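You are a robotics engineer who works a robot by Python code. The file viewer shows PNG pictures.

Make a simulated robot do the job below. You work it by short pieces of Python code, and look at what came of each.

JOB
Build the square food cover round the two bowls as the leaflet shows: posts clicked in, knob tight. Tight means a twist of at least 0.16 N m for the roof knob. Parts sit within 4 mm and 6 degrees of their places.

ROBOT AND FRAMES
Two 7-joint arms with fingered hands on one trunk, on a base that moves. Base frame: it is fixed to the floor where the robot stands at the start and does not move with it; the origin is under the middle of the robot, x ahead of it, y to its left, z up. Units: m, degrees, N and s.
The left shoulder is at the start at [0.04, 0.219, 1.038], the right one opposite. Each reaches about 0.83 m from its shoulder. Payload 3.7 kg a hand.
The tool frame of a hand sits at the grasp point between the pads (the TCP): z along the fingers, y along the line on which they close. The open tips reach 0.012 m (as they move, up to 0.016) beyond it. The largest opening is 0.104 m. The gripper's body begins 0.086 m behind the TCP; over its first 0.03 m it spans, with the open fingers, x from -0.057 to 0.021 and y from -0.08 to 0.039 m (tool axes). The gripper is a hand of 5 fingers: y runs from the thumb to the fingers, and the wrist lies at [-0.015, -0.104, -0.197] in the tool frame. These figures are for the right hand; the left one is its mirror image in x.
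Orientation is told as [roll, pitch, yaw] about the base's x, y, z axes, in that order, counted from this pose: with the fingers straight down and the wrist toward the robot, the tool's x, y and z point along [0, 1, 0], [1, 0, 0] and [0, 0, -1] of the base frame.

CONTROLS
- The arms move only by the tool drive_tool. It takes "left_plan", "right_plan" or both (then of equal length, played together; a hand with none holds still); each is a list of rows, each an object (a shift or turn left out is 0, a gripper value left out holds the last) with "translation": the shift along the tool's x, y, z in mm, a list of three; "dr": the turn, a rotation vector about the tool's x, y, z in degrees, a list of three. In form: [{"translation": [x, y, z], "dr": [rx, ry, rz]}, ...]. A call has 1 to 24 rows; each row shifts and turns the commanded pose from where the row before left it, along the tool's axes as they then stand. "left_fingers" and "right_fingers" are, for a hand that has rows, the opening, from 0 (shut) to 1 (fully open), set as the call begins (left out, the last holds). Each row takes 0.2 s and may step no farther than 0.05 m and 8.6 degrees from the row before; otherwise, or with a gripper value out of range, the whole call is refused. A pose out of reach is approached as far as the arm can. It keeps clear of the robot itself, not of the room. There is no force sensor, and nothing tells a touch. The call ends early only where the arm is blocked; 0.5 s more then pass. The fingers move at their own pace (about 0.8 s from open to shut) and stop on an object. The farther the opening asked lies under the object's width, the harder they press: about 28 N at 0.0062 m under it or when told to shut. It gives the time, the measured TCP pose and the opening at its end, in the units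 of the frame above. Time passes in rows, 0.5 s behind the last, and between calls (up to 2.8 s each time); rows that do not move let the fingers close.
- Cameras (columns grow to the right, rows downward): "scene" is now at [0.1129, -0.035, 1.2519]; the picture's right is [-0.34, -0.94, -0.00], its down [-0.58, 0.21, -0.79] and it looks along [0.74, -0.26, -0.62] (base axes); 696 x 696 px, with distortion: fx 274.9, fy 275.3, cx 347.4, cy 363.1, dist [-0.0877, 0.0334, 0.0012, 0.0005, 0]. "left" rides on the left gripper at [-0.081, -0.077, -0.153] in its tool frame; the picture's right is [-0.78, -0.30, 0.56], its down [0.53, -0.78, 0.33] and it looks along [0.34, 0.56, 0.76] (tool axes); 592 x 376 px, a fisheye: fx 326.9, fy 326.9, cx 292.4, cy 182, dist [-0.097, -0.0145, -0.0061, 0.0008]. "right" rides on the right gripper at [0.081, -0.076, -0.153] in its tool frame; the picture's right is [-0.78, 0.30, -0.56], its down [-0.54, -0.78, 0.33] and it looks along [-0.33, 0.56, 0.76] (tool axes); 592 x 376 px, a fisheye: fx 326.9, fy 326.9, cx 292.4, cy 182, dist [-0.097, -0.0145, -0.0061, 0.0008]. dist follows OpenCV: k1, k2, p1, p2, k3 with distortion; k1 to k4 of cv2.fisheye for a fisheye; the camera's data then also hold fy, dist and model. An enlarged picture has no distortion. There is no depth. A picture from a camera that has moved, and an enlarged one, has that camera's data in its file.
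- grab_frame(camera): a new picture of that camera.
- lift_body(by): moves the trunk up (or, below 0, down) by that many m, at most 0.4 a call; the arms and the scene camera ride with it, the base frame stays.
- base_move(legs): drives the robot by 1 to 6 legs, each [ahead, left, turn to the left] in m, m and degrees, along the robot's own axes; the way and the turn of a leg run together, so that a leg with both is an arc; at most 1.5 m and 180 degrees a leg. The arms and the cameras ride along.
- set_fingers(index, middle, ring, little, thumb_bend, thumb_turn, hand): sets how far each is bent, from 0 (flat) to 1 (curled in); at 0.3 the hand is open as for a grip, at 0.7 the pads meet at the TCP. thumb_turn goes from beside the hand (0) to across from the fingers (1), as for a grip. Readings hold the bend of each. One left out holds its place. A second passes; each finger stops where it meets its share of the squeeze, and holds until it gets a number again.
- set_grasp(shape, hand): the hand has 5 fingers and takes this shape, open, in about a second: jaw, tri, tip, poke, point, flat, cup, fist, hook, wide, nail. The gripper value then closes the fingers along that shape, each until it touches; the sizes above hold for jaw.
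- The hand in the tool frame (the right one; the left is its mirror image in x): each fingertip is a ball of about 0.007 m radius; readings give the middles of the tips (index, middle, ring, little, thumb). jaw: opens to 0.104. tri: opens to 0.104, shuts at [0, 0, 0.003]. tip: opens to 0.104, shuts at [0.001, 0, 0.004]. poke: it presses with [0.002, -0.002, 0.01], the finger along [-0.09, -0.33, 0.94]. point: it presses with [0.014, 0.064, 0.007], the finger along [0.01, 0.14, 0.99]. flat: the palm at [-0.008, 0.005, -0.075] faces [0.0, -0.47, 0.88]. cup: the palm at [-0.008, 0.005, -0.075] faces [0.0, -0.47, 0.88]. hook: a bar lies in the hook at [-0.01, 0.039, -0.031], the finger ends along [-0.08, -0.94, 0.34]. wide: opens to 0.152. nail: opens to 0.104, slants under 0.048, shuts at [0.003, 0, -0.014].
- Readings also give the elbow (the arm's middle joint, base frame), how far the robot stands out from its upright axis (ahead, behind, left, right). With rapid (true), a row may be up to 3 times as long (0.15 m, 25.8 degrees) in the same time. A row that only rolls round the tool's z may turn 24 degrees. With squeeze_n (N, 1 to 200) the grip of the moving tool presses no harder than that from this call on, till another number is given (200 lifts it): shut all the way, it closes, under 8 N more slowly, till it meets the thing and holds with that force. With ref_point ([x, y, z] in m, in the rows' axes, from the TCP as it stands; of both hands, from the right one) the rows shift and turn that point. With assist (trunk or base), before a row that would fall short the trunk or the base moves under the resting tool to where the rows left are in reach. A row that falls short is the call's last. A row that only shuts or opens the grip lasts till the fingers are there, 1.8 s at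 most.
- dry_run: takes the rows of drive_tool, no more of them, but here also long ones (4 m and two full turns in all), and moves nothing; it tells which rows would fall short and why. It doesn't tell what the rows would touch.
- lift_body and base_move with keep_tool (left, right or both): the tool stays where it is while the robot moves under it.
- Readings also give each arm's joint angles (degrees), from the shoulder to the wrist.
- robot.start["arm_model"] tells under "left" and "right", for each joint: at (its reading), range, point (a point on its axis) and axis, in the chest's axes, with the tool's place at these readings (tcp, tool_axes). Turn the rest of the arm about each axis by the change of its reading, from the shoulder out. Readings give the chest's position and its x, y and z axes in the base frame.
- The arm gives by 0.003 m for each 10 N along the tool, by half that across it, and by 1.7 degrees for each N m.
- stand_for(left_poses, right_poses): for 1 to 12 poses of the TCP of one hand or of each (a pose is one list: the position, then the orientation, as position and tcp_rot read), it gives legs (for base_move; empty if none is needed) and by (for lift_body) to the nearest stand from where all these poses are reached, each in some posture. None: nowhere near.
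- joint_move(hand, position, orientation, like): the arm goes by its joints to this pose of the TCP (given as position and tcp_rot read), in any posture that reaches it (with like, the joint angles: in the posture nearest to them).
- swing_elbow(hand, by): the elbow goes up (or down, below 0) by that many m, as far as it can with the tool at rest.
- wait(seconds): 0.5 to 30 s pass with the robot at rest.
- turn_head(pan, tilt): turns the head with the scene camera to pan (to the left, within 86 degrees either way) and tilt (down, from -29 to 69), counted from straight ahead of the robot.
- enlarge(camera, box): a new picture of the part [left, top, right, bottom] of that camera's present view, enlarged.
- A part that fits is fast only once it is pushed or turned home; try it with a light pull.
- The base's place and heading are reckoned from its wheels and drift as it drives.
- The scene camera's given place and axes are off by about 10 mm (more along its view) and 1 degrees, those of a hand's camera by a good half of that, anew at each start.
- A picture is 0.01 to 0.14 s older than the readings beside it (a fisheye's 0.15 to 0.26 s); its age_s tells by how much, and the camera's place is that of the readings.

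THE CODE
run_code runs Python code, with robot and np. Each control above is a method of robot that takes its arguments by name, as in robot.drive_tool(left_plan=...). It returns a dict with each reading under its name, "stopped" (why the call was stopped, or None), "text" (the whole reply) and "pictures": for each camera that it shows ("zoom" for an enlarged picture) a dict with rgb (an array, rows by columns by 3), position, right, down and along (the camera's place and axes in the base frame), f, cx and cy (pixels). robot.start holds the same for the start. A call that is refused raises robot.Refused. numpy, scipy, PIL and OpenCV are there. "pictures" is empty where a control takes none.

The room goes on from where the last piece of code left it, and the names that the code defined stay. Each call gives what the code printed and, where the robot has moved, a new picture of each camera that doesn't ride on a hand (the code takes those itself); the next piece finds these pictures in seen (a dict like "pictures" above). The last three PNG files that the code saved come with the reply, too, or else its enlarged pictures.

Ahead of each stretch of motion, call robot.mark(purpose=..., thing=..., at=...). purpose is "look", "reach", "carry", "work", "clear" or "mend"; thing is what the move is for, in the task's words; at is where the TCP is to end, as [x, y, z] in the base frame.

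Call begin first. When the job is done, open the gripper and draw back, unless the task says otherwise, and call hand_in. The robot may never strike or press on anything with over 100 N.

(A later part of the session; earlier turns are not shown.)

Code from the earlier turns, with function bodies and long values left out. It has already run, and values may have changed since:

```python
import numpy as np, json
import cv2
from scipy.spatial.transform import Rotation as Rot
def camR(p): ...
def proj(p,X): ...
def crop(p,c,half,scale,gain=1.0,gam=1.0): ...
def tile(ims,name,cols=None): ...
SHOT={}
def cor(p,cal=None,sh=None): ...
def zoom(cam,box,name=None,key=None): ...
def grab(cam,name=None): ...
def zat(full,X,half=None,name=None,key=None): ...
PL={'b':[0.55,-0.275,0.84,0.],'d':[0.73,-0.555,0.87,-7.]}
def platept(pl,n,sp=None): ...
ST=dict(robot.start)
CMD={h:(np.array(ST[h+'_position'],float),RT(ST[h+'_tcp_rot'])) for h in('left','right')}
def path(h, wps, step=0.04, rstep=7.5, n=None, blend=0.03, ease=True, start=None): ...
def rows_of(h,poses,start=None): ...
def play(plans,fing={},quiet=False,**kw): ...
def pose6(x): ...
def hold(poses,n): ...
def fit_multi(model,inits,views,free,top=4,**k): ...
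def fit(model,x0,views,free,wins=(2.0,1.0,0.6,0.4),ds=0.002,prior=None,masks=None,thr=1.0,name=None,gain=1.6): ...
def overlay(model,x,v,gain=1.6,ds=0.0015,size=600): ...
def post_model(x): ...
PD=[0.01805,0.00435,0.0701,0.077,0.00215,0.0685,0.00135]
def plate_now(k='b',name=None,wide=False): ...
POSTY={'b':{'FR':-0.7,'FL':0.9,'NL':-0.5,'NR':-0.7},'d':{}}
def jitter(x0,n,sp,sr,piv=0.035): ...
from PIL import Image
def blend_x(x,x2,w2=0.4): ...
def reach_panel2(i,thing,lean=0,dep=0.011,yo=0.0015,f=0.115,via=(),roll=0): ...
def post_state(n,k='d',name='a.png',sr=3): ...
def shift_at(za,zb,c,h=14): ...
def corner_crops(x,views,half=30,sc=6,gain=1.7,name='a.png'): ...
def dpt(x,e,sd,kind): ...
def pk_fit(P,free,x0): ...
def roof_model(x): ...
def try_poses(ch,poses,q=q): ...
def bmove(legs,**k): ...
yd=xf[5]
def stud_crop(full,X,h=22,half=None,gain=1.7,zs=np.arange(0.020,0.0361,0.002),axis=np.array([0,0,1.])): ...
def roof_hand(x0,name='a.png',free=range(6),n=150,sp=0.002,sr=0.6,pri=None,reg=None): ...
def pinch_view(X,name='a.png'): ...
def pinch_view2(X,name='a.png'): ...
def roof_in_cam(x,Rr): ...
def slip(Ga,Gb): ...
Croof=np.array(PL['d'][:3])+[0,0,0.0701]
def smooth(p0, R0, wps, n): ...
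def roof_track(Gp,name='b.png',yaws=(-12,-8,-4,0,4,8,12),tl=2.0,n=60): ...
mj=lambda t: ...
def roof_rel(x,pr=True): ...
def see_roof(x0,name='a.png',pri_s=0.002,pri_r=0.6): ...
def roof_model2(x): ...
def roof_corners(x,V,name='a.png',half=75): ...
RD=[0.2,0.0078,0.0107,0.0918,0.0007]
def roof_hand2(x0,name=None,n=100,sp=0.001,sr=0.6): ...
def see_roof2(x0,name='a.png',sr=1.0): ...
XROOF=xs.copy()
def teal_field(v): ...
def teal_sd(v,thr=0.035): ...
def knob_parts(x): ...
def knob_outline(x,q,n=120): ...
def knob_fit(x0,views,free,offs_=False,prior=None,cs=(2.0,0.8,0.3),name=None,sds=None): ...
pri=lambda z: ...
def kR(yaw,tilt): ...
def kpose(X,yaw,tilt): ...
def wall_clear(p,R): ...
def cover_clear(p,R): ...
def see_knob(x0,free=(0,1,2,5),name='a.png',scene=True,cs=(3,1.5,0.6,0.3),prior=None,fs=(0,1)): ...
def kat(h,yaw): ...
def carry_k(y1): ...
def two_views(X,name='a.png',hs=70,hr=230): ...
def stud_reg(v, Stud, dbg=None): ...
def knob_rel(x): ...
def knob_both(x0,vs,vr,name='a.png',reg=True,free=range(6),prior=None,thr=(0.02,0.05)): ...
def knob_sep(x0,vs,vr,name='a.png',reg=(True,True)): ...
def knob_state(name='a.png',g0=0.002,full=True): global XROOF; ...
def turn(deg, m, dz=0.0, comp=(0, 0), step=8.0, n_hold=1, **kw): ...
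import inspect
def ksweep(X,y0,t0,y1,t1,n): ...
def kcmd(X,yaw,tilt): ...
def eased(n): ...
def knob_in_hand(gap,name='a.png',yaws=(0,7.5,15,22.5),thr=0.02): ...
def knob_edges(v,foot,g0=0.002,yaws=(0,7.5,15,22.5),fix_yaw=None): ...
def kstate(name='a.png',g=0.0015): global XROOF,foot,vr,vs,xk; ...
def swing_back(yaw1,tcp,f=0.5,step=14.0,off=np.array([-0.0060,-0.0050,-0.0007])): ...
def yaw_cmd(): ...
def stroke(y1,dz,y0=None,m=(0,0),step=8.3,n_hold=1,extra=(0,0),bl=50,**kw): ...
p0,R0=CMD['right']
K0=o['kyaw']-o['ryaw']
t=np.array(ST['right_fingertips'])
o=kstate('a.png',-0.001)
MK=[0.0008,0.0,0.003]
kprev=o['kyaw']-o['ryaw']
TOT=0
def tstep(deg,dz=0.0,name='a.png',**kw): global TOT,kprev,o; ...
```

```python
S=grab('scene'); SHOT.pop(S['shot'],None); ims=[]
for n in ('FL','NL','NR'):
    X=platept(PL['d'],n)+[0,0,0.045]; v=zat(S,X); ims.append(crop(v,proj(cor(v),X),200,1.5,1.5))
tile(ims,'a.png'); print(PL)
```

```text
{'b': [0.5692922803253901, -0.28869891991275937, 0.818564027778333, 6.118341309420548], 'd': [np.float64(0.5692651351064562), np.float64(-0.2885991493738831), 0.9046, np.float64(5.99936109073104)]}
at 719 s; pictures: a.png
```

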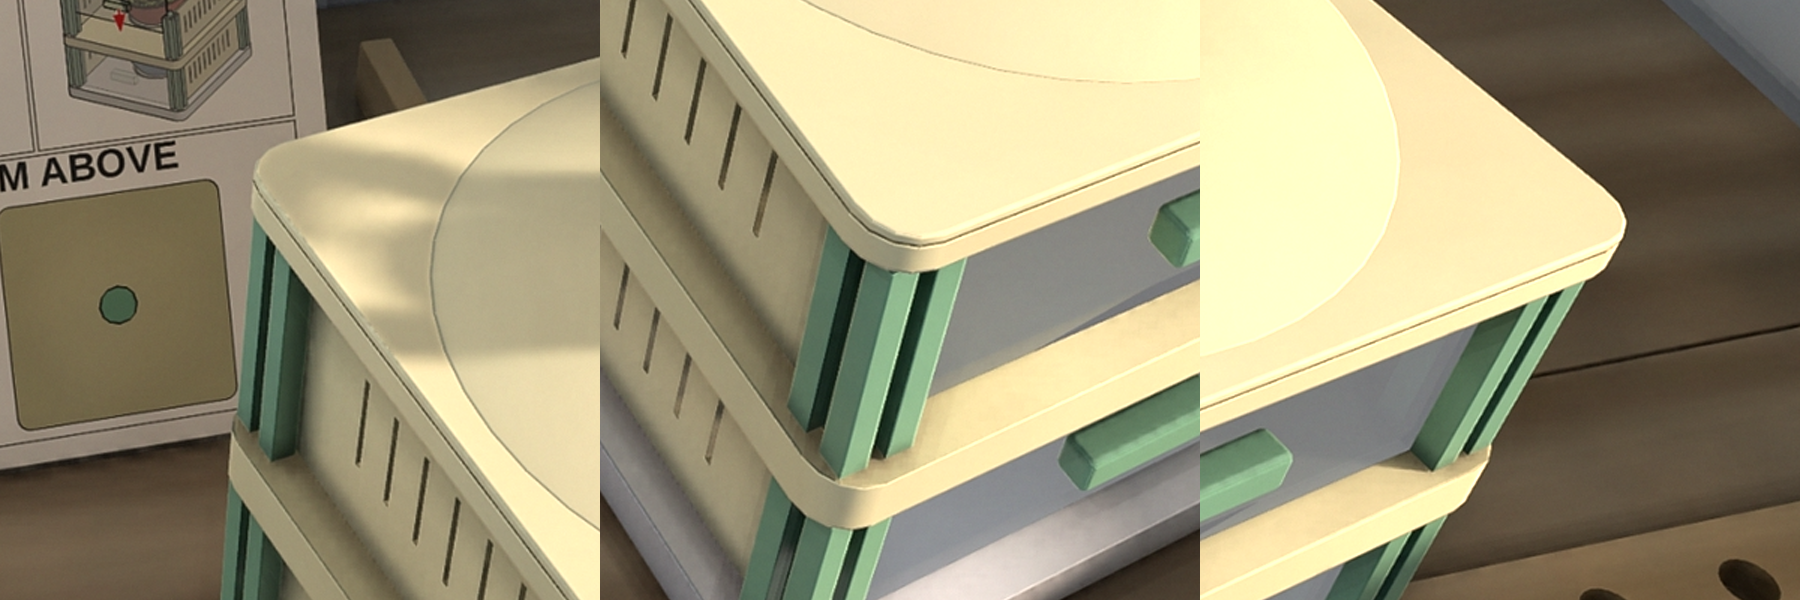

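```python
def post_lean(S,k='d',names=('FL','NL','NR'),name='a.png'):
    out={}; ims=[]
    _,_,Ep,Bp=post_model(np.r_[np.zeros(6),PD])
    for n in names:
        hN=platept(PL[k],n); v=zat(S,hN+[0,0,0.03]); q=cor(v)
        E=[(np.array(a),np.array(b)) for a,b in Ep if abs(a[2]-b[2])>0.03]
        E=[(np.r_[a[:2],0.003],np.r_[a[:2],0.045]) for a,b in E]
        md=lambda x:(*pose6(x),E,list(Bp))
        dv=hN-q['position']; lat=np.cross(dv,[0,0,1.]); lat/=np.linalg.norm(lat); fw=np.cross([0,0,1.],lat)
        x0=np.r_[hN+[-0.0005,0.0008,0.001],0,0,PL[k][3]+POSTY[k].get(n,0)]
        inits=[x0+np.r_[lat*s,fw[:2]*a,0] for s in (-0.0008,-0.0004,0,0.0004,0.0008) for a in (-2,-1,0,1,2)]
        x,info=fit_multi(md,inits,[v],[0,1,3,4,5],wins=(1.5,1.0,0.6,0.4),top=4,prior=lambda z:np.r_[(z[:3]-x0[:3])@fw/0.0002,(pose6(z)[0][:,2]@fw)/0.003,(z[5]-x0[5])/2])
        ax=pose6(x)[0][:,2]; tang=np.cross(hN-np.r_[PL[k][:2],hN[2]],[0,0,1.]); tang/=np.linalg.norm(tang)
        print(k,n,'foot sideways',round((x[:3]-x0[:3])@lat*1e3,2),'lean sideways deg',round(np.degrees(ax@lat),2),'(clockwise dir. share',round(tang@lat,2),') yaw',round(x[5]-x0[5],1),info['med'],info['score']); out[n]=x
        ims.append(overlay(md,x,v,1.3))
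    if name: tile(ims,name)
    return out
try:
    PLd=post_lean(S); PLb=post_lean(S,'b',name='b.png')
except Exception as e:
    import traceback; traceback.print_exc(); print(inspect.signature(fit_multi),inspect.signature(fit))
```

```text
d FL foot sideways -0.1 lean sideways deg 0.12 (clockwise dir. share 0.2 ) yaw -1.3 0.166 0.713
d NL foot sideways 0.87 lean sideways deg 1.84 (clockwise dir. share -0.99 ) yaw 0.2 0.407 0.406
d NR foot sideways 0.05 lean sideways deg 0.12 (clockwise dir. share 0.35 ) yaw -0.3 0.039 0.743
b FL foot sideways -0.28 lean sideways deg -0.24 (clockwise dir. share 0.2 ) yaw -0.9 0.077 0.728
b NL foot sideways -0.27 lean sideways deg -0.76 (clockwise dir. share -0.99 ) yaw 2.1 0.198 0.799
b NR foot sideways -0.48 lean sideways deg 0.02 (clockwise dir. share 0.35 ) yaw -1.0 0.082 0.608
at 719 s; pictures: a.png, b.png
```

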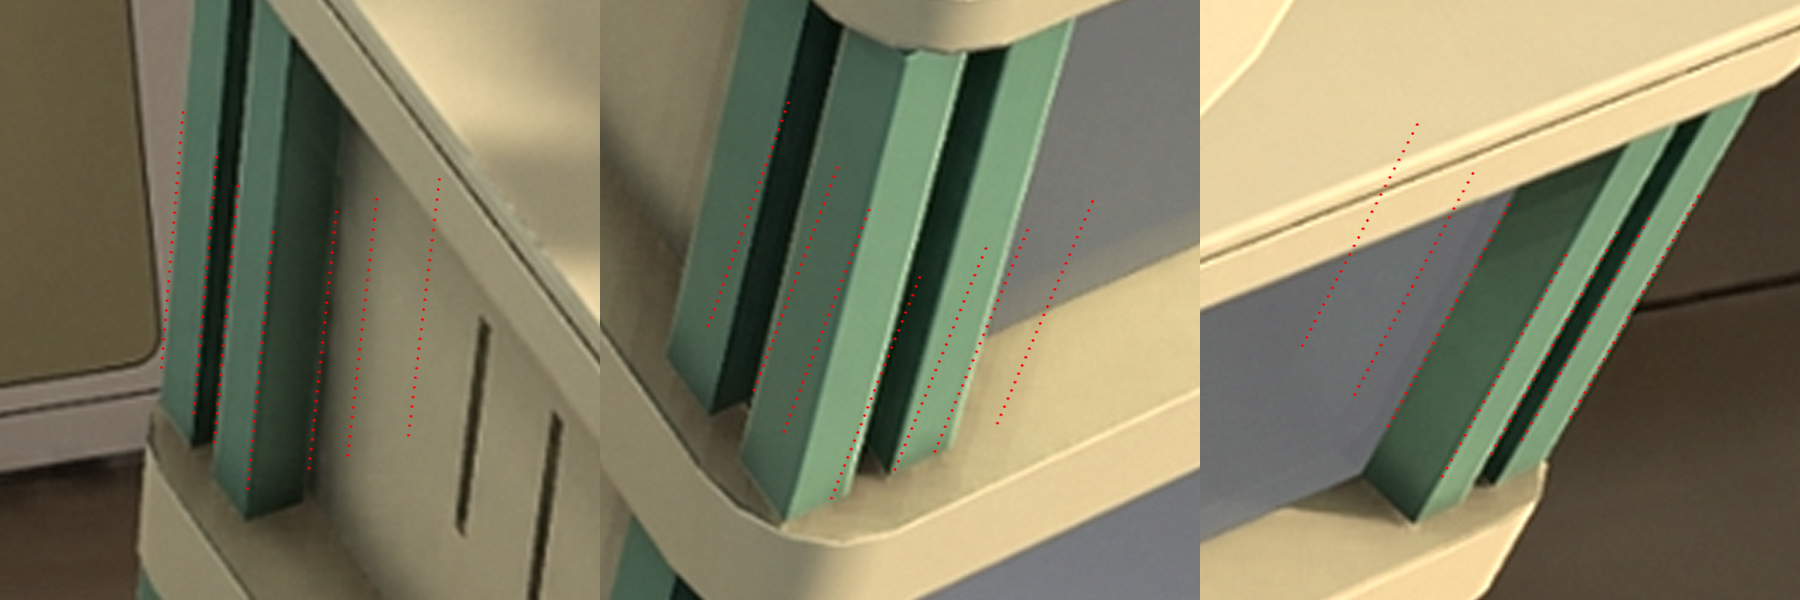

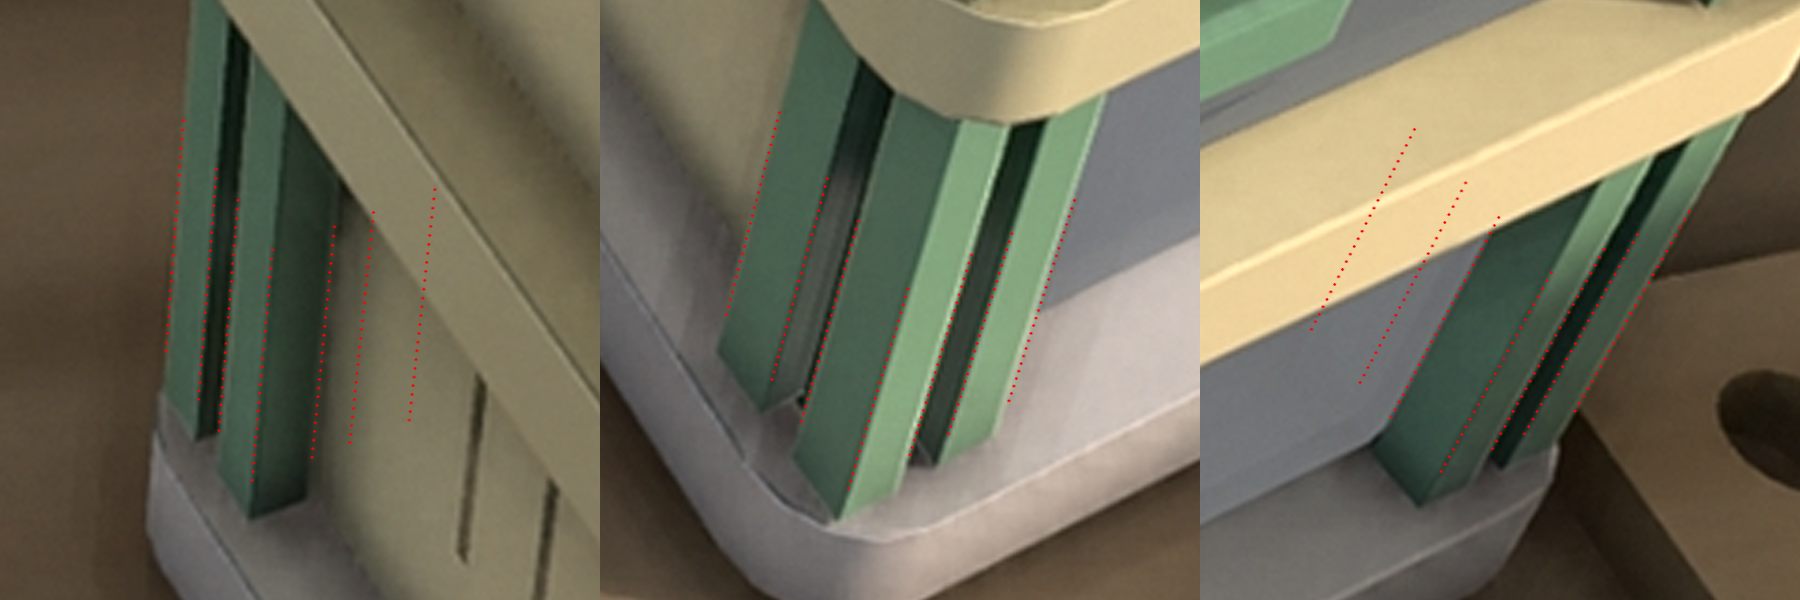

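```python
def post_lean(S,k='d',names=('FL','NL','NR'),name='a.png'):
    out={}; ims=[]
    _,_,Ep,Bp=post_model(np.r_[np.zeros(6),PD])
    for n in names:
        hN=platept(PL[k],n); v=zat(S,hN+[0,0,0.03]); q=cor(v)
        E=[(np.array(a),np.array(b)) for a,b in Ep if abs(a[2]-b[2])>0.03]
        E=[(np.r_[a[:2],0.003],np.r_[a[:2],0.055 if n=='NL' else 0.045]) for a,b in E]
        md=lambda x:(*pose6(x),E,list(Bp))
        dv=hN-q['position']; lat=np.cross(dv,[0,0,1.]); lat/=np.linalg.norm(lat); fw=np.cross([0,0,1.],lat)
        x0=np.r_[hN+[-0.0005,0.0008,0.001],0,0,PL[k][3]+POSTY[k].get(n,0)]
        inits=[x0+np.r_[lat*s,fw[:2]*a,b] for s in np.arange(-0.002,0.0021,0.0003) for a in (-2,-1.3,-0.6,0,0.6,1.3,2) for b in (-2,0,2)]
        x,info=fit_multi(md,inits,[v],[0,1,3,4,5],wins=(1.5,1.0,0.6,0.4),top=6,prior=lambda z:np.r_[(z[:3]-x0[:3])@fw/0.0002,(pose6(z)[0][:,2]@fw)/0.003,(z[5]-x0[5])/2])
        ax=pose6(x)[0][:,2]; tang=np.cross(hN-np.r_[PL[k][:2],hN[2]],[0,0,1.]); tang/=np.linalg.norm(tang)
        print(k,n,'foot sideways',round((x[:3]-x0[:3])@lat*1e3,2),'lean sideways deg',round(np.degrees(ax@lat),2),'(clockwise dir. share',round(tang@lat,2),') yaw',round(x[5]-x0[5],1),info['med'],info['score']); out[n]=x
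        ims.append(overlay(md,x,v,1.3))
    if name: tile(ims,name)
    return out
_=post_lean(S,'d',('NL',),'a.png'); _=post_lean(S,'b',('NL',),None)
xb=plate_now('b')
```

```text
d NL foot sideways -1.8 lean sideways deg -1.72 (clockwise dir. share -0.99 ) yaw -0.0 0.112 0.935
b NL foot sideways -0.29 lean sideways deg -0.78 (clockwise dir. share -0.99 ) yaw 2.4 0.13 0.837
plate moved [-0.   0.8] -0.01 0.078 0.169
at 719 s; pictures: a.png
```

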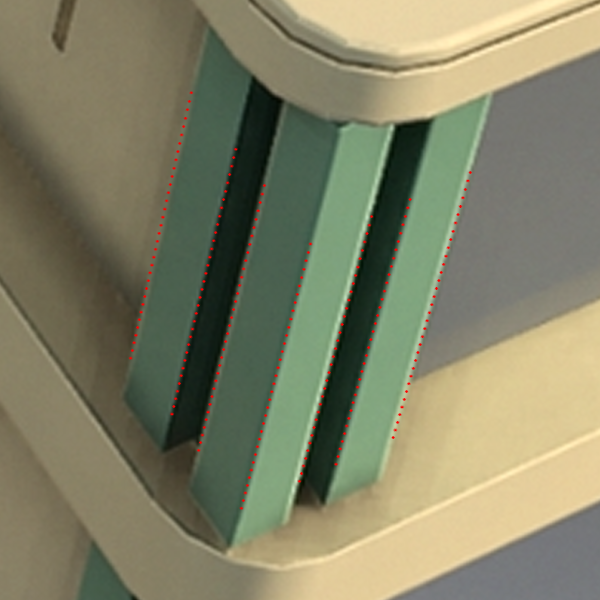

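```python
d=tstep(8,-0.0008,'a.png')
S=grab('scene'); SHOT.pop(S['shot'],None); _=post_lean(S,'d',('NL',),None); _=post_lean(S,'b',('NL',),None)
RL=grab('right'); SHOT.pop(RL['shot'],None); Image.fromarray(RL['rgb']).resize((1184,752)).save('b.png')
```

```text
t=719.6 right pos [ 0.5644 -0.2889  1.0222] rot [0.1, -0.1, -53.3] gap 0.0282 | meas-cmd mm [-7.9 -7.4  3.7] deg [-0.02 -0.14  0.2 ] stopped None
[0.0017, 0.0199, 0.0042] [-0.0093, -0.0025, -0.0581] [0.0004, -0.021, 0.0019] [133.3, 62.1, -122.1, 126.4, 74.9, -98.2, 110.1]
roof-ref [1.7 3.1 1.3] [ 0.13  0.25 -2.14] 0.076 | deck-ref [ 2.6 -1.8 -4.5] [-1.28 -0.25 -0.11] 0.275
hand cam: knob-foot mm [ 0.2 -1.9 -0.8] yaw mod 30 0.8 rel. to hand 24.1 0.117 0.75 | rim middle [ 0.5713 -0.2874  1.0197] in tool [6.4 2.9 2.5]
edges: side -0.07 gap -0.94 yaw 0.3 grow px 0.26 n 120 res 0.39
>> hand -53.3 knob vs roof step -0.5 total 18.2 roof yaw -2.14 lag -5.9
d NL foot sideways 0.7 lean sideways deg -1.94 (clockwise dir. share -0.99 ) yaw -1.6 0.383 0.51
b NL foot sideways -0.48 lean sideways deg -1.79 (clockwise dir. share -0.99 ) yaw 2.0 0.136 0.818
at 720 s; pictures: scene, a.png, b.png
```

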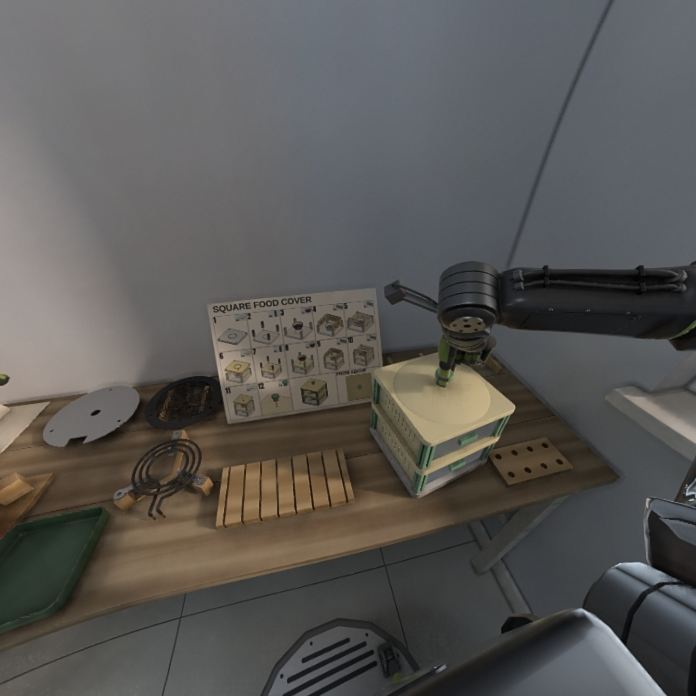

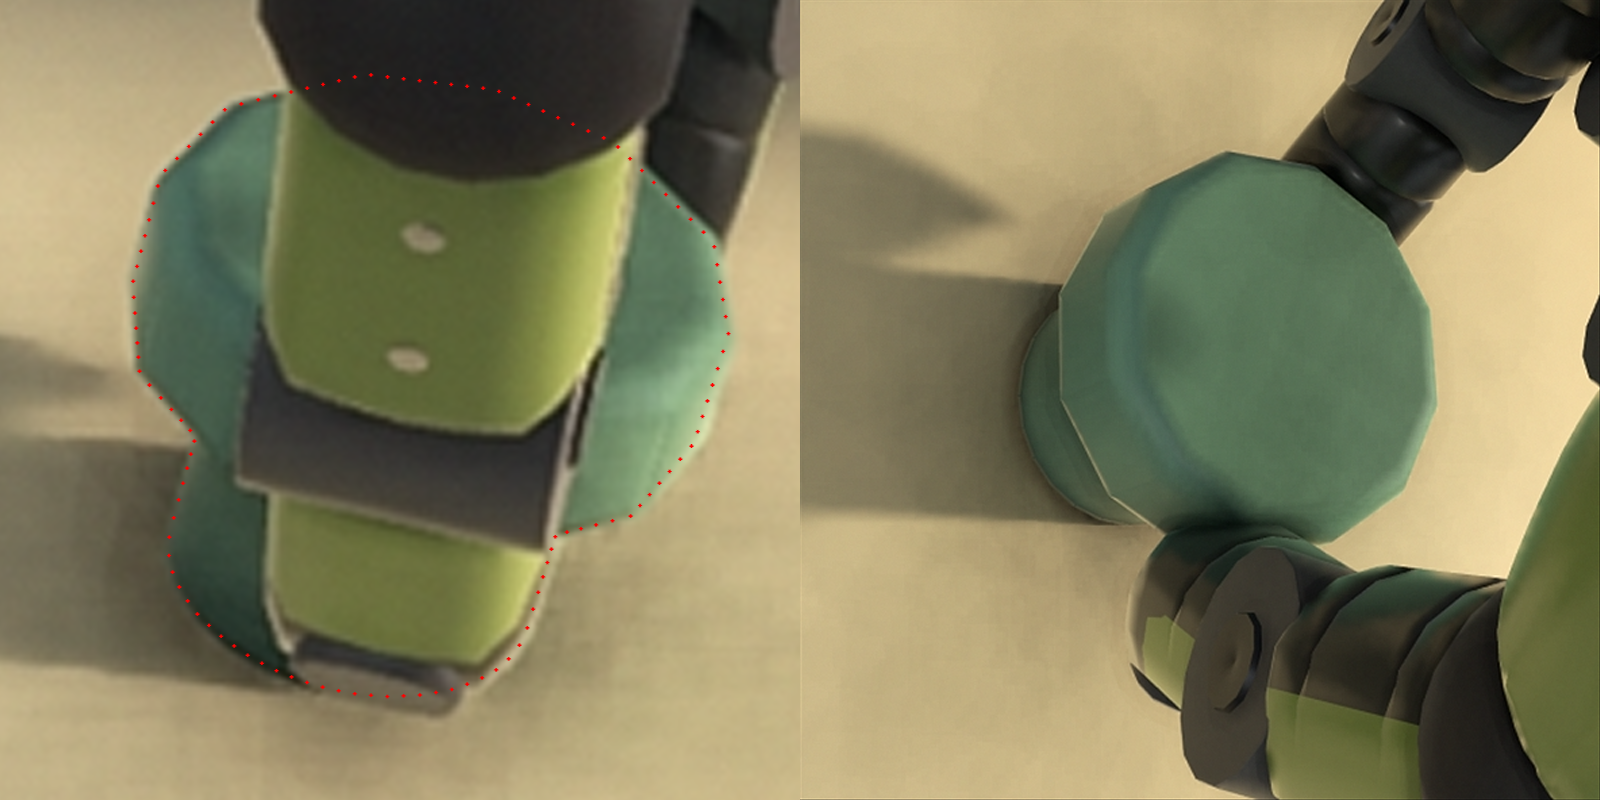

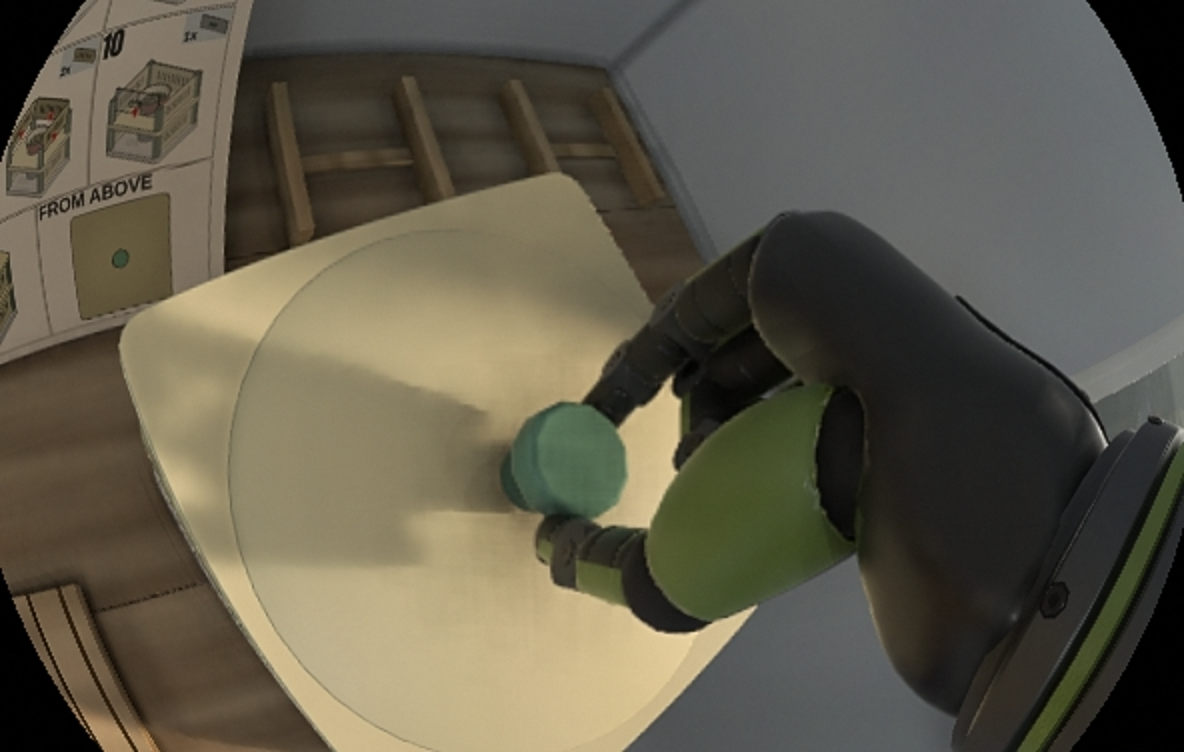

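```python
robot.mark(purpose='clear',thing='roof knob',at=[0.566,-0.288,1.021])
play({'right':[CMD['right']]},{'right':0.55})
o=kstate('a.png',-0.001); print('knob vs roof',round(o['kyaw']-o['ryaw'],1))
RU=grab('right'); SHOT.pop(RU['shot'],None)
S=grab('scene'); SHOT.pop(S['shot'],None); _=post_lean(S,'d',name='b.png'); _=post_lean(S,'b',name='c.png'); xb=plate_now('b')
```

```text
t=721.1 right pos [ 0.5667 -0.2877  1.0196] rot [0.2, 0.0, -53.6] gap 0.0573 | meas-cmd mm [-5.6 -6.2  1.1] deg [ 0.12 -0.16 -0.1 ] stopped None
roof-ref [-0.1  1.4  0.8] [-0.01  0.07 -1.06] 0.065 | deck-ref [-0.2  1.3  1. ] [ 0.12  0.18 -0.56] 0.113
hand cam: knob-foot mm [-0.  -2.7 -0.7] yaw mod 30 2.7 rel. to hand 26.3 0.182 0.82 | rim middle [ 0.5692 -0.29    1.0192] in tool [0.7 3.3 0.4]
edges: side -0.6 gap -1.0 yaw 3.1 grow px 1.58 n 87 res 0.4
knob vs roof 3.7
d FL foot sideways -0.36 lean sideways deg 0.07 (clockwise dir. share 0.2 ) yaw -1.1 0.118 0.685
d NL foot sideways -2.04 lean sideways deg 0.1 (clockwise dir. share -0.99 ) yaw 0.2 0.086 0.936
d NR foot sideways -0.15 lean sideways deg -0.02 (clockwise dir. share 0.35 ) yaw 0.3 0.037 0.747
b FL foot sideways -0.42 lean sideways deg 0.1 (clockwise dir. share 0.2 ) yaw -1.0 0.103 0.717
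b NL foot sideways -0.52 lean sideways deg -0.08 (clockwise dir. share -0.99 ) yaw 2.2 0.123 0.831
b NR foot sideways -0.48 lean sideways deg 0.0 (clockwise dir. share 0.36 ) yaw -1.1 0.094 0.601
plate moved [0.1 0.7] -0.01 0.079 0.176
at 721 s; pictures: scene, a.png, b.png, c.png
```

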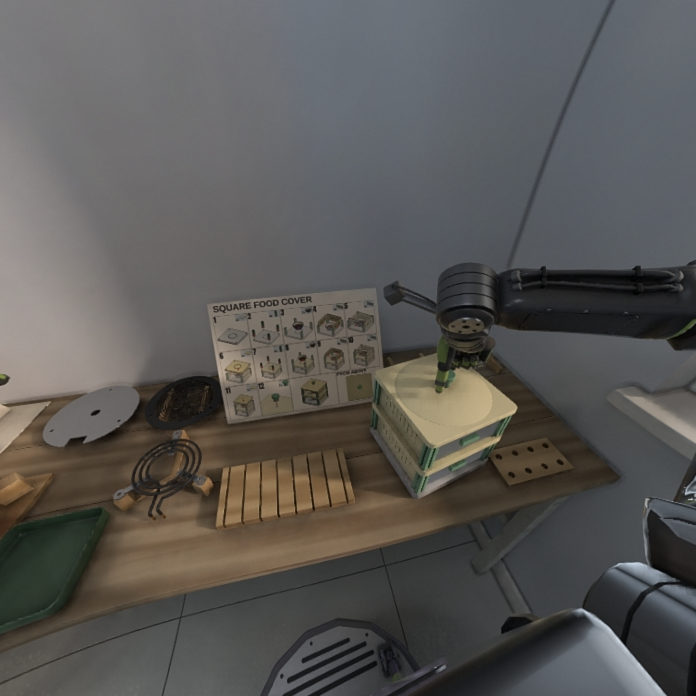

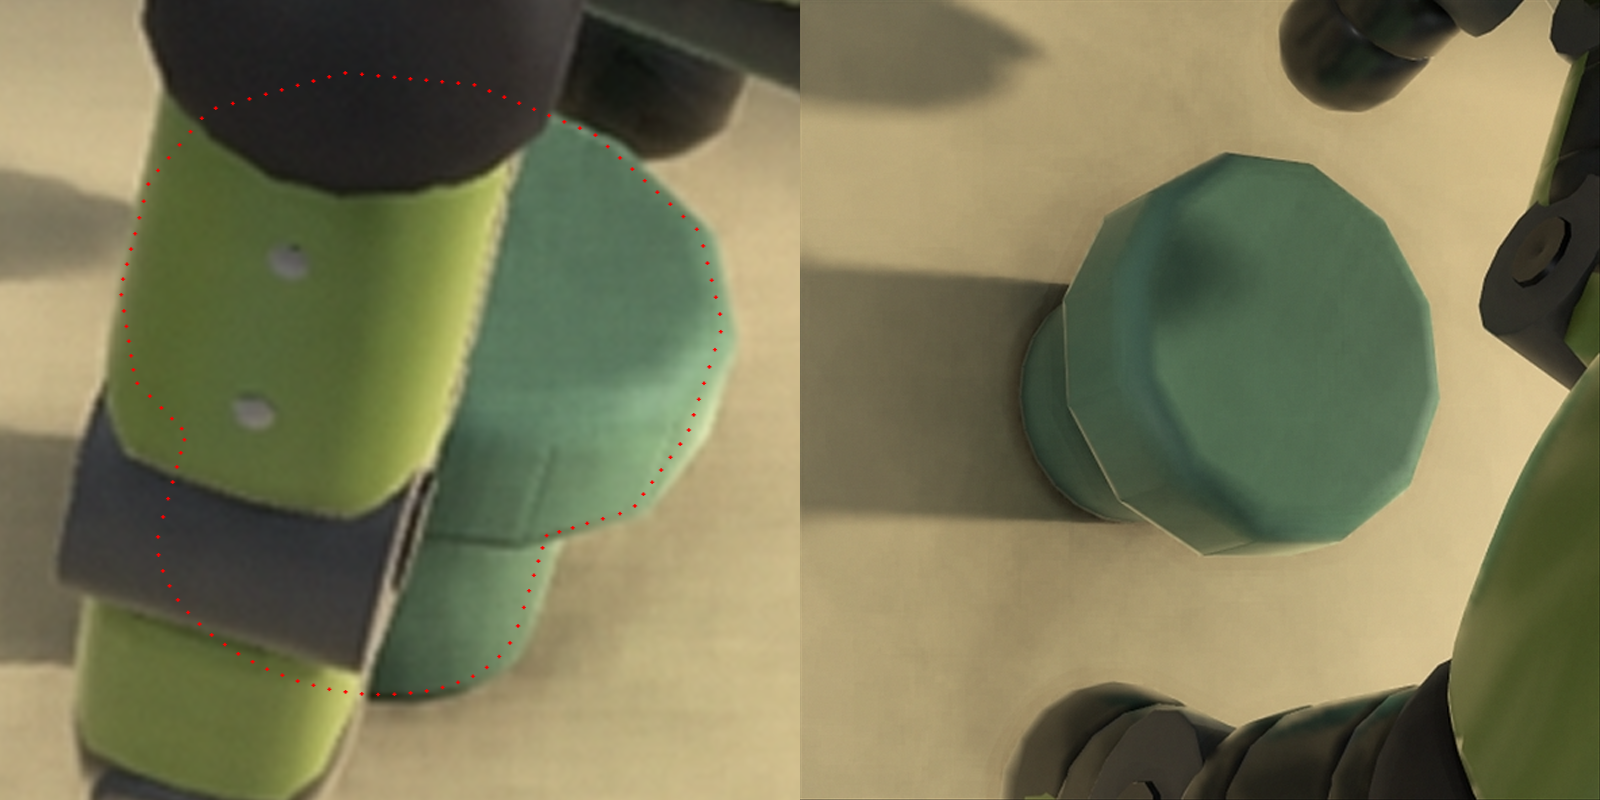

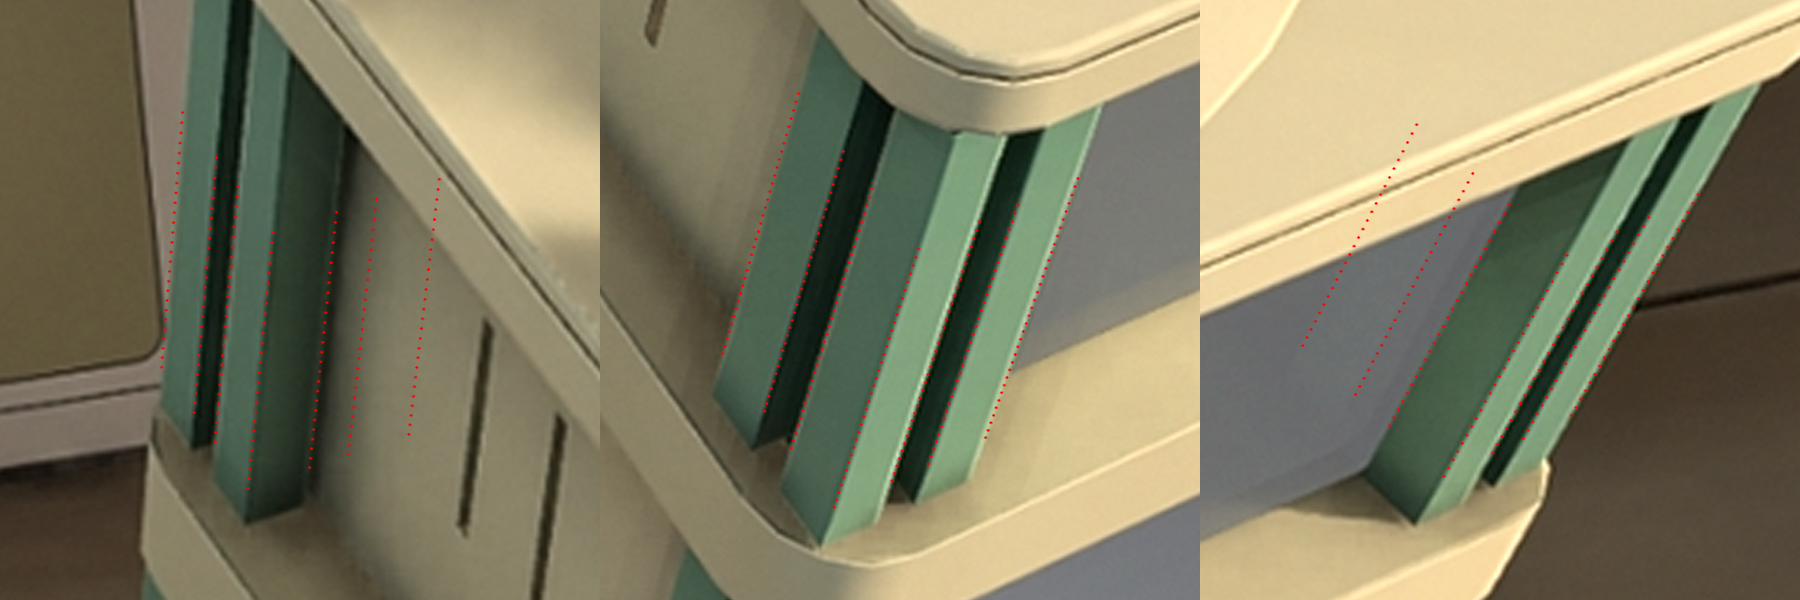

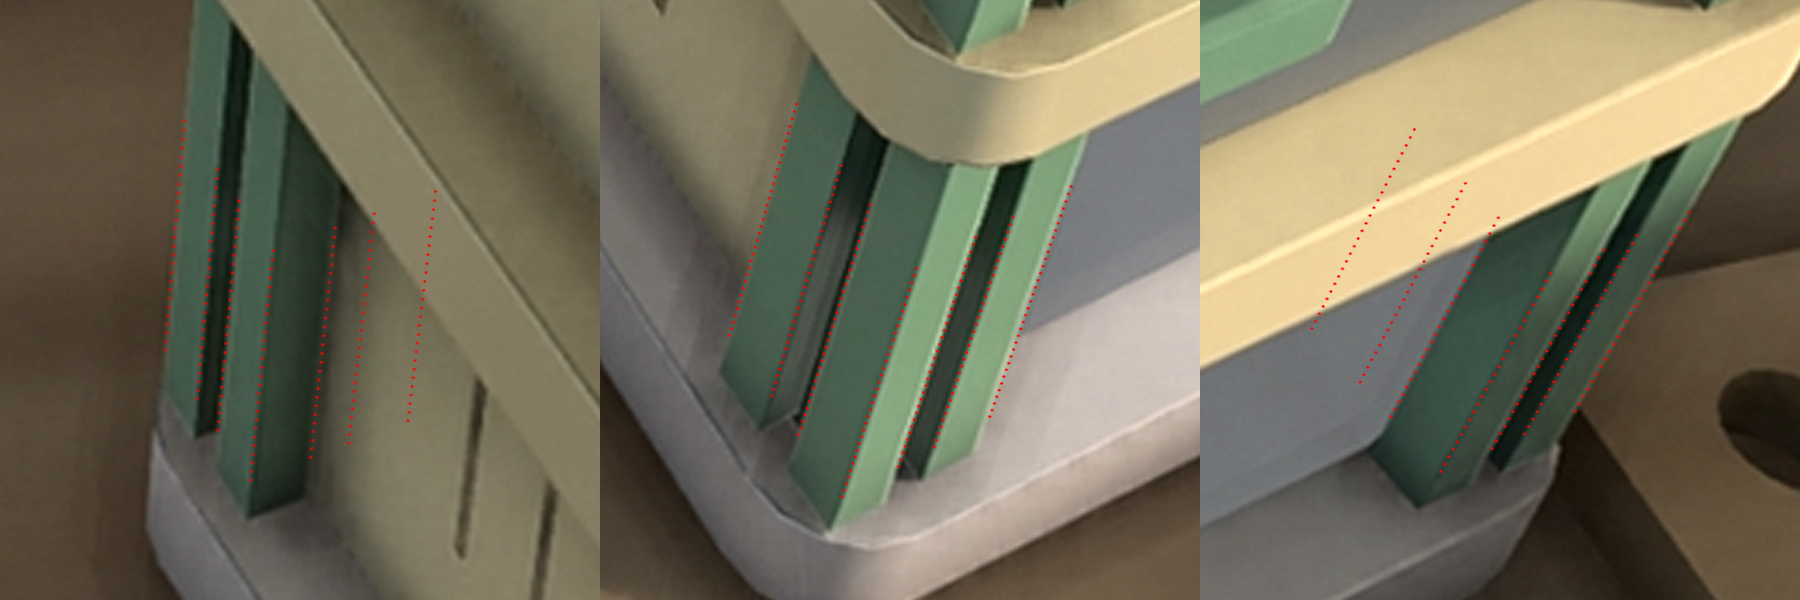

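```python
def fish_rays(p,uv):
    K=np.array([[p['f'],0,p['cx']],[0,p['fy'],p['cy']],[0,0,1.]]); n=cv2.fisheye.undistortPoints(uv.reshape(-1,1,2).astype(np.float64),K,np.array(p['dist'],float)).reshape(-1,2); d=np.c_[n,np.ones(len(n))]; return d/np.linalg.norm(d,axis=1)[:,None]
g=lambda p:cv2.createCLAHE(3.0,(6,6)).apply(cv2.cvtColor(p['rgb'],cv2.COLOR_RGB2GRAY))
A,B=g(RL),g(RU); m=np.zeros(A.shape,np.uint8)
for poly in ([[25,150],[15,120],[60,20],[120,5],[115,130],[60,155]],[[125,25],[305,35],[335,105],[300,100],[285,80],[125,122]],[[18,297],[40,290],[85,372],[60,372]]): cv2.fillPoly(m,[np.array(poly)],255)
pts=cv2.goodFeaturesToTrack(A,200,0.03,5,mask=m); p2,st,er=cv2.calcOpticalFlowPyrLK(A,B,pts,None,winSize=(15,15),maxLevel=2); pb,_,_=cv2.calcOpticalFlowPyrLK(B,A,p2,None,winSize=(15,15),maxLevel=2)
ok=(st.ravel()==1)&(np.linalg.norm(pb-pts,axis=2).ravel()<0.15); a=pts[ok,0]; b=p2[ok,0]; print(ok.sum(),'flow',np.median(b-a,0))
qa=cor(RL); da=fish_rays(RL,a)@camR(qa).T; o_=qa['position']
dist=(0.7995+0.01-o_[2])/da[:,2]
leaf=(a[:,0]<122)&(a[:,1]<170); print('leaflet pts',leaf.sum())
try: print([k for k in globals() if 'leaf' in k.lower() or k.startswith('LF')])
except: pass
dist[leaf]=np.minimum(np.abs(dist[leaf]),((0.72+0.0)-o_[0])/np.maximum(da[leaf,0],0.2))
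X=o_+da*dist[:,None]
from scipy.optimize import least_squares
tcpL=np.array([0.5644,-0.2889,1.0222])
def res(z):
    R=Rot.from_rotvec(np.radians(z[:3])).as_matrix(); q=dict(qa); q['position']=tcpL+z[3:]*1e-3+R@(o_-tcpL); q['right'],q['down'],q['along']=(R@camR(qa)).T
    return np.r_[(proj(q,X)-b).ravel()/0.15,(z[3:]-[1.0,1.0,-2.0])/1.5]
rs=least_squares(res,np.zeros(6),loss='soft_l1'); C=np.linalg.inv(rs.jac.T@rs.jac); print('rot deg',rs.x[:3].round(2),'+-',np.sqrt(np.diag(C))[:3].round(2),'shift',rs.x[3:].round(1),'res',np.median(np.abs(rs.fun))*0.15)
```

```text
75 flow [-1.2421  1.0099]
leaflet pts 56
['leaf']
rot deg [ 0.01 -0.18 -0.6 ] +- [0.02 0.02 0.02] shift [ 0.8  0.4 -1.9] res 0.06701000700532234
at 721 s; pictures: none, as the robot has not moved
```

```python
p0,R0=CMD['right']; off=np.array([-0.006,-0.006,0.0])
wps=[(p0+[0,0,0.055],R0),(np.array([0.48,-0.35,1.14])-off,kR(-25,0))]
ps=path('right',wps,step=0.03)
r=robot.dry_run(right_plan=rows_of('right',ps)); print(r['text'][:150]); print([cover_clear(p+off,R) for p,R in ps]); print(wall_clear(*ps[-1]))
if 'every row is in reach' in r['text']:
    robot.mark(purpose='clear',thing='roof knob',at=[0.48,-0.35,1.14])
    play({'right':hold(ps,1)},{'right':1.0})
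    print(ST['right_joint angles'],ST['right_elbow'],ST['left_finger_gap'],ST['left_position'])
```

```text
every row is in reach
right fingertips at the last pose, as now bent (base frame): [[0.512, -0.365, 1.137], [0.472, -0.356, 1.188], [0.463, -0.37, 1.1
[0.024, 0.054, 0.076, 0.092, 0.107, 0.123, 0.131]
(np.float64(0.255), np.float64(0.301), np.float64(0.375))
t=723.3 right pos [ 0.4797 -0.348   1.1421] rot [0.0, 0.3, -25.0] gap 0.1009 | meas-cmd mm [-6.3 -4.   2.1] deg [ 0.13  0.27 -0.  ] stopped None
[152.6, 85.6, -105.5, 126.4, 87.9, -108.3, 58.9] [0.216, -0.4946, 1.1715] 0.1039 [0.562, 0.3604, 1.1393]
at 723 s; pictures: scene
```

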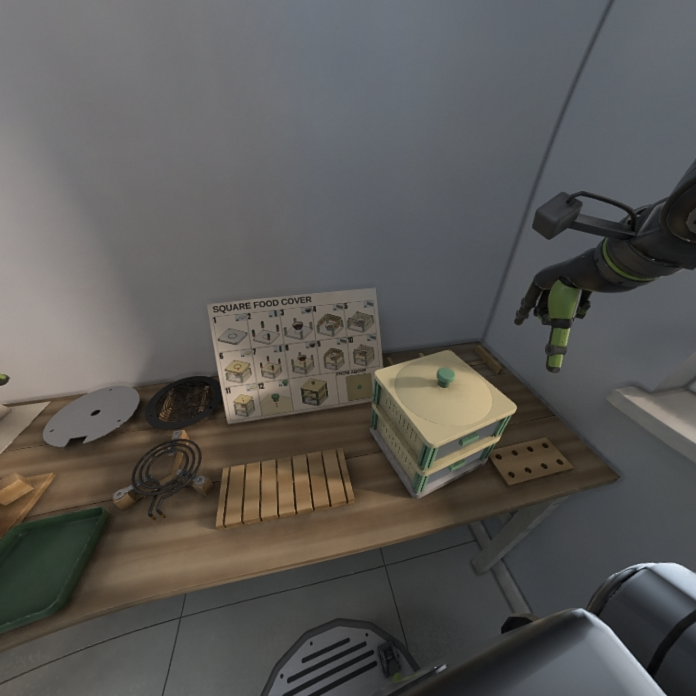

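```python
S=grab('scene'); SHOT.pop(S['shot'],None); x0=np.r_[XROOF[:6],RD]
V=[zat(S,platept(PL['d'],n)+[0,0,0.04]) for n in('NL','NR','FL')]+[zat(S,x0[:3]+[0.02,-0.01,0.02])]
xs,info=fit_multi(roof_model2,jitter(x0,120,0.0008,0.3,0.01),V,range(6),wins=(1.5,0.8,0.5,0.3),thr=0.8,top=3)
print('roof-ref',((xs[:3]-Croof)*1e3).round(1),(xs[3:6]-[0,0,yd]).round(2),info['med'])
foot=xs[:3]+pose6(xs)[0]@[0,0,0.0223]; vs=zat(S,foot+[0,0,0.02]); x,E=knob_edges(vs,foot,-0.001)
_=post_lean(S,'d',name=None); _=post_lean(S,'b',name=None); xb=plate_now('b')
z1=zoom('scene',[358,335,530,507]); z2=zoom('scene',[200,265,390,455])
Image.fromarray(crop(z1,(348,348),348,1.6,1.35)).save('a.png'); Image.fromarray(crop(z2,(348,348),348,1.6,1.5)).save('b.png')
Rr=grab('right'); Lf=grab('left'); tile([np.clip(Rr['rgb']*1.3,0,255).astype(np.uint8),np.clip(Lf['rgb']*1.3,0,255).astype(np.uint8)],'c.png')
```

```text
roof-ref [-0.1  1.4  0.9] [-0.01  0.08 -1.07] 0.051
edges: side -0.12 gap -1.02 yaw 2.6 grow px 0.41 n 228 res 0.39
d FL foot sideways -0.42 lean sideways deg 0.09 (clockwise dir. share 0.2 ) yaw -1.2 0.096 0.684
d NL foot sideways -2.13 lean sideways deg 0.12 (clockwise dir. share -0.99 ) yaw 0.3 0.103 0.941
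d NR foot sideways -0.25 lean sideways deg -0.04 (clockwise dir. share 0.35 ) yaw 0.3 0.04 0.744
b FL foot sideways -0.5 lean sideways deg 0.16 (clockwise dir. share 0.2 ) yaw -0.9 0.08 0.716
b NL foot sideways -0.6 lean sideways deg -0.05 (clockwise dir. share -0.99 ) yaw 2.2 0.114 0.842
b NR foot sideways -0.6 lean sideways deg -0.01 (clockwise dir. share 0.35 ) yaw -1.0 0.094 0.604
plate moved [0.2 0.7] -0.02 0.08 0.17
at 723 s; pictures: a.png, b.png, c.png
```

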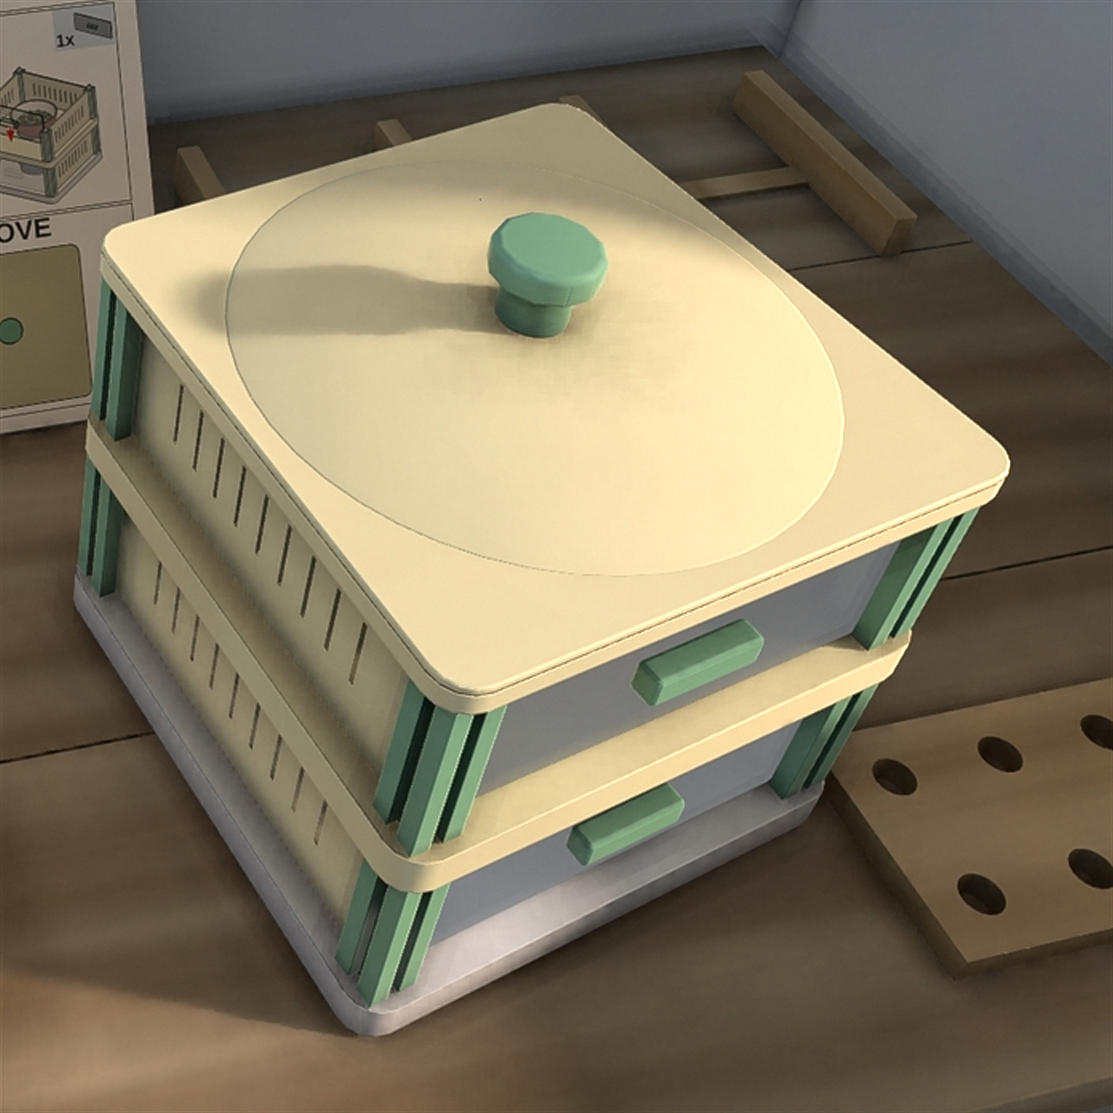

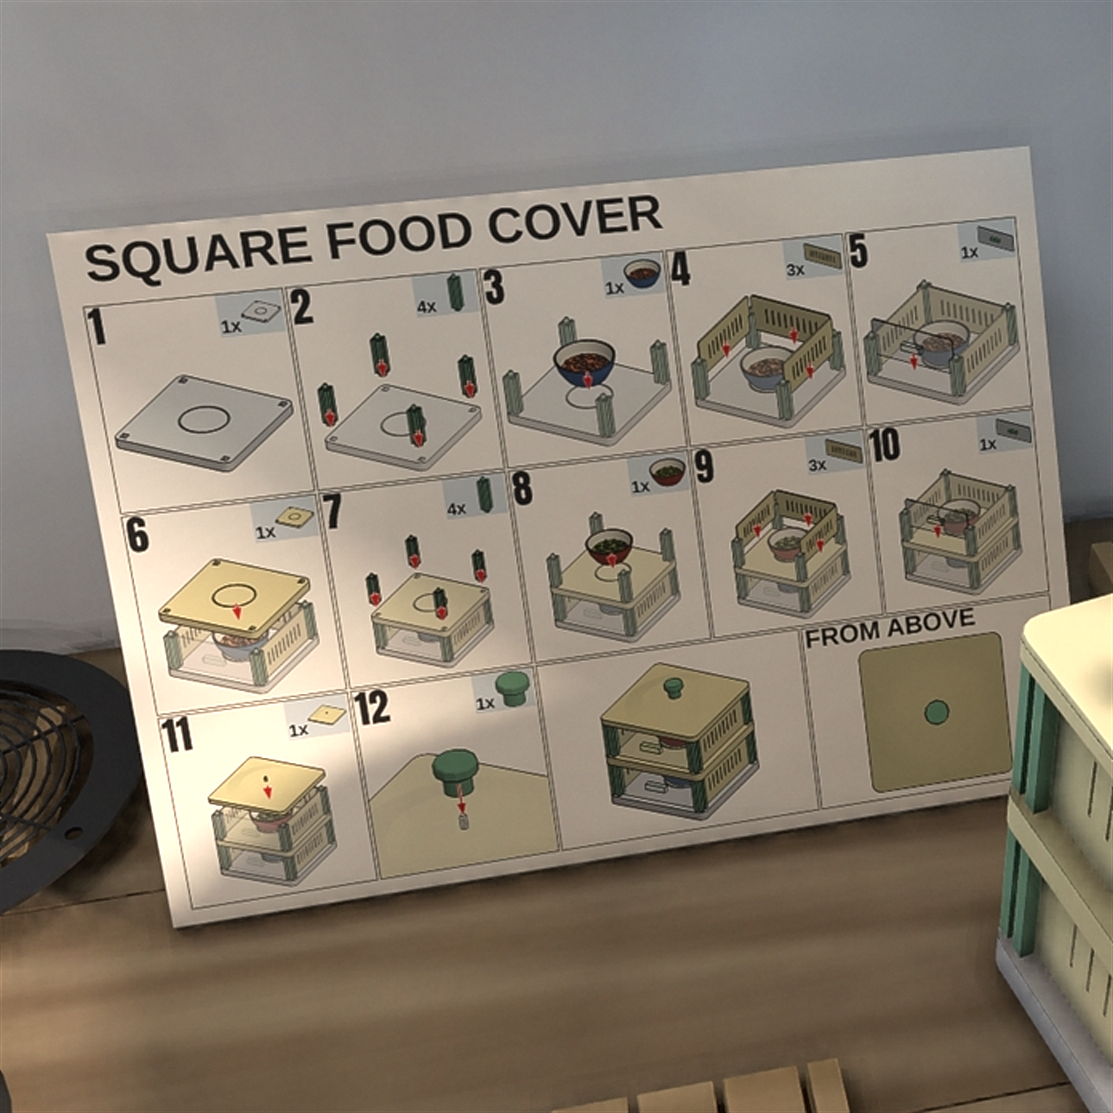

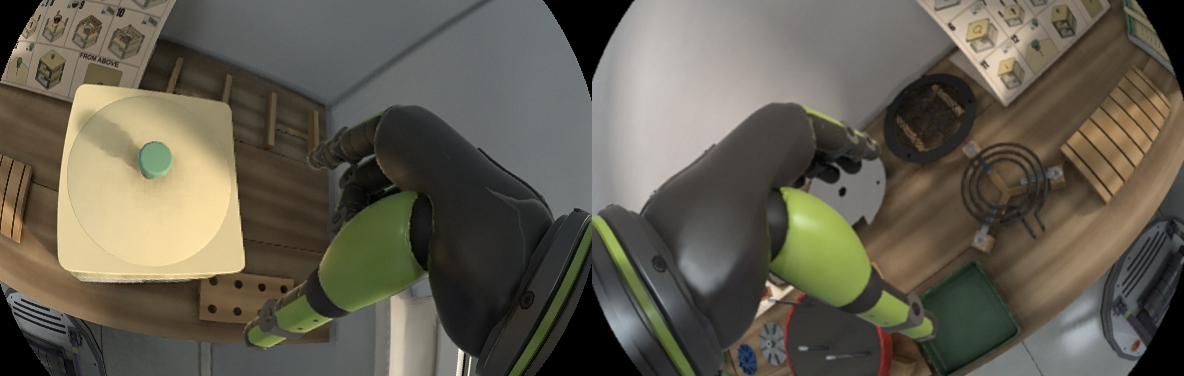

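Request:
hand_in()

```text
Handed in.
```

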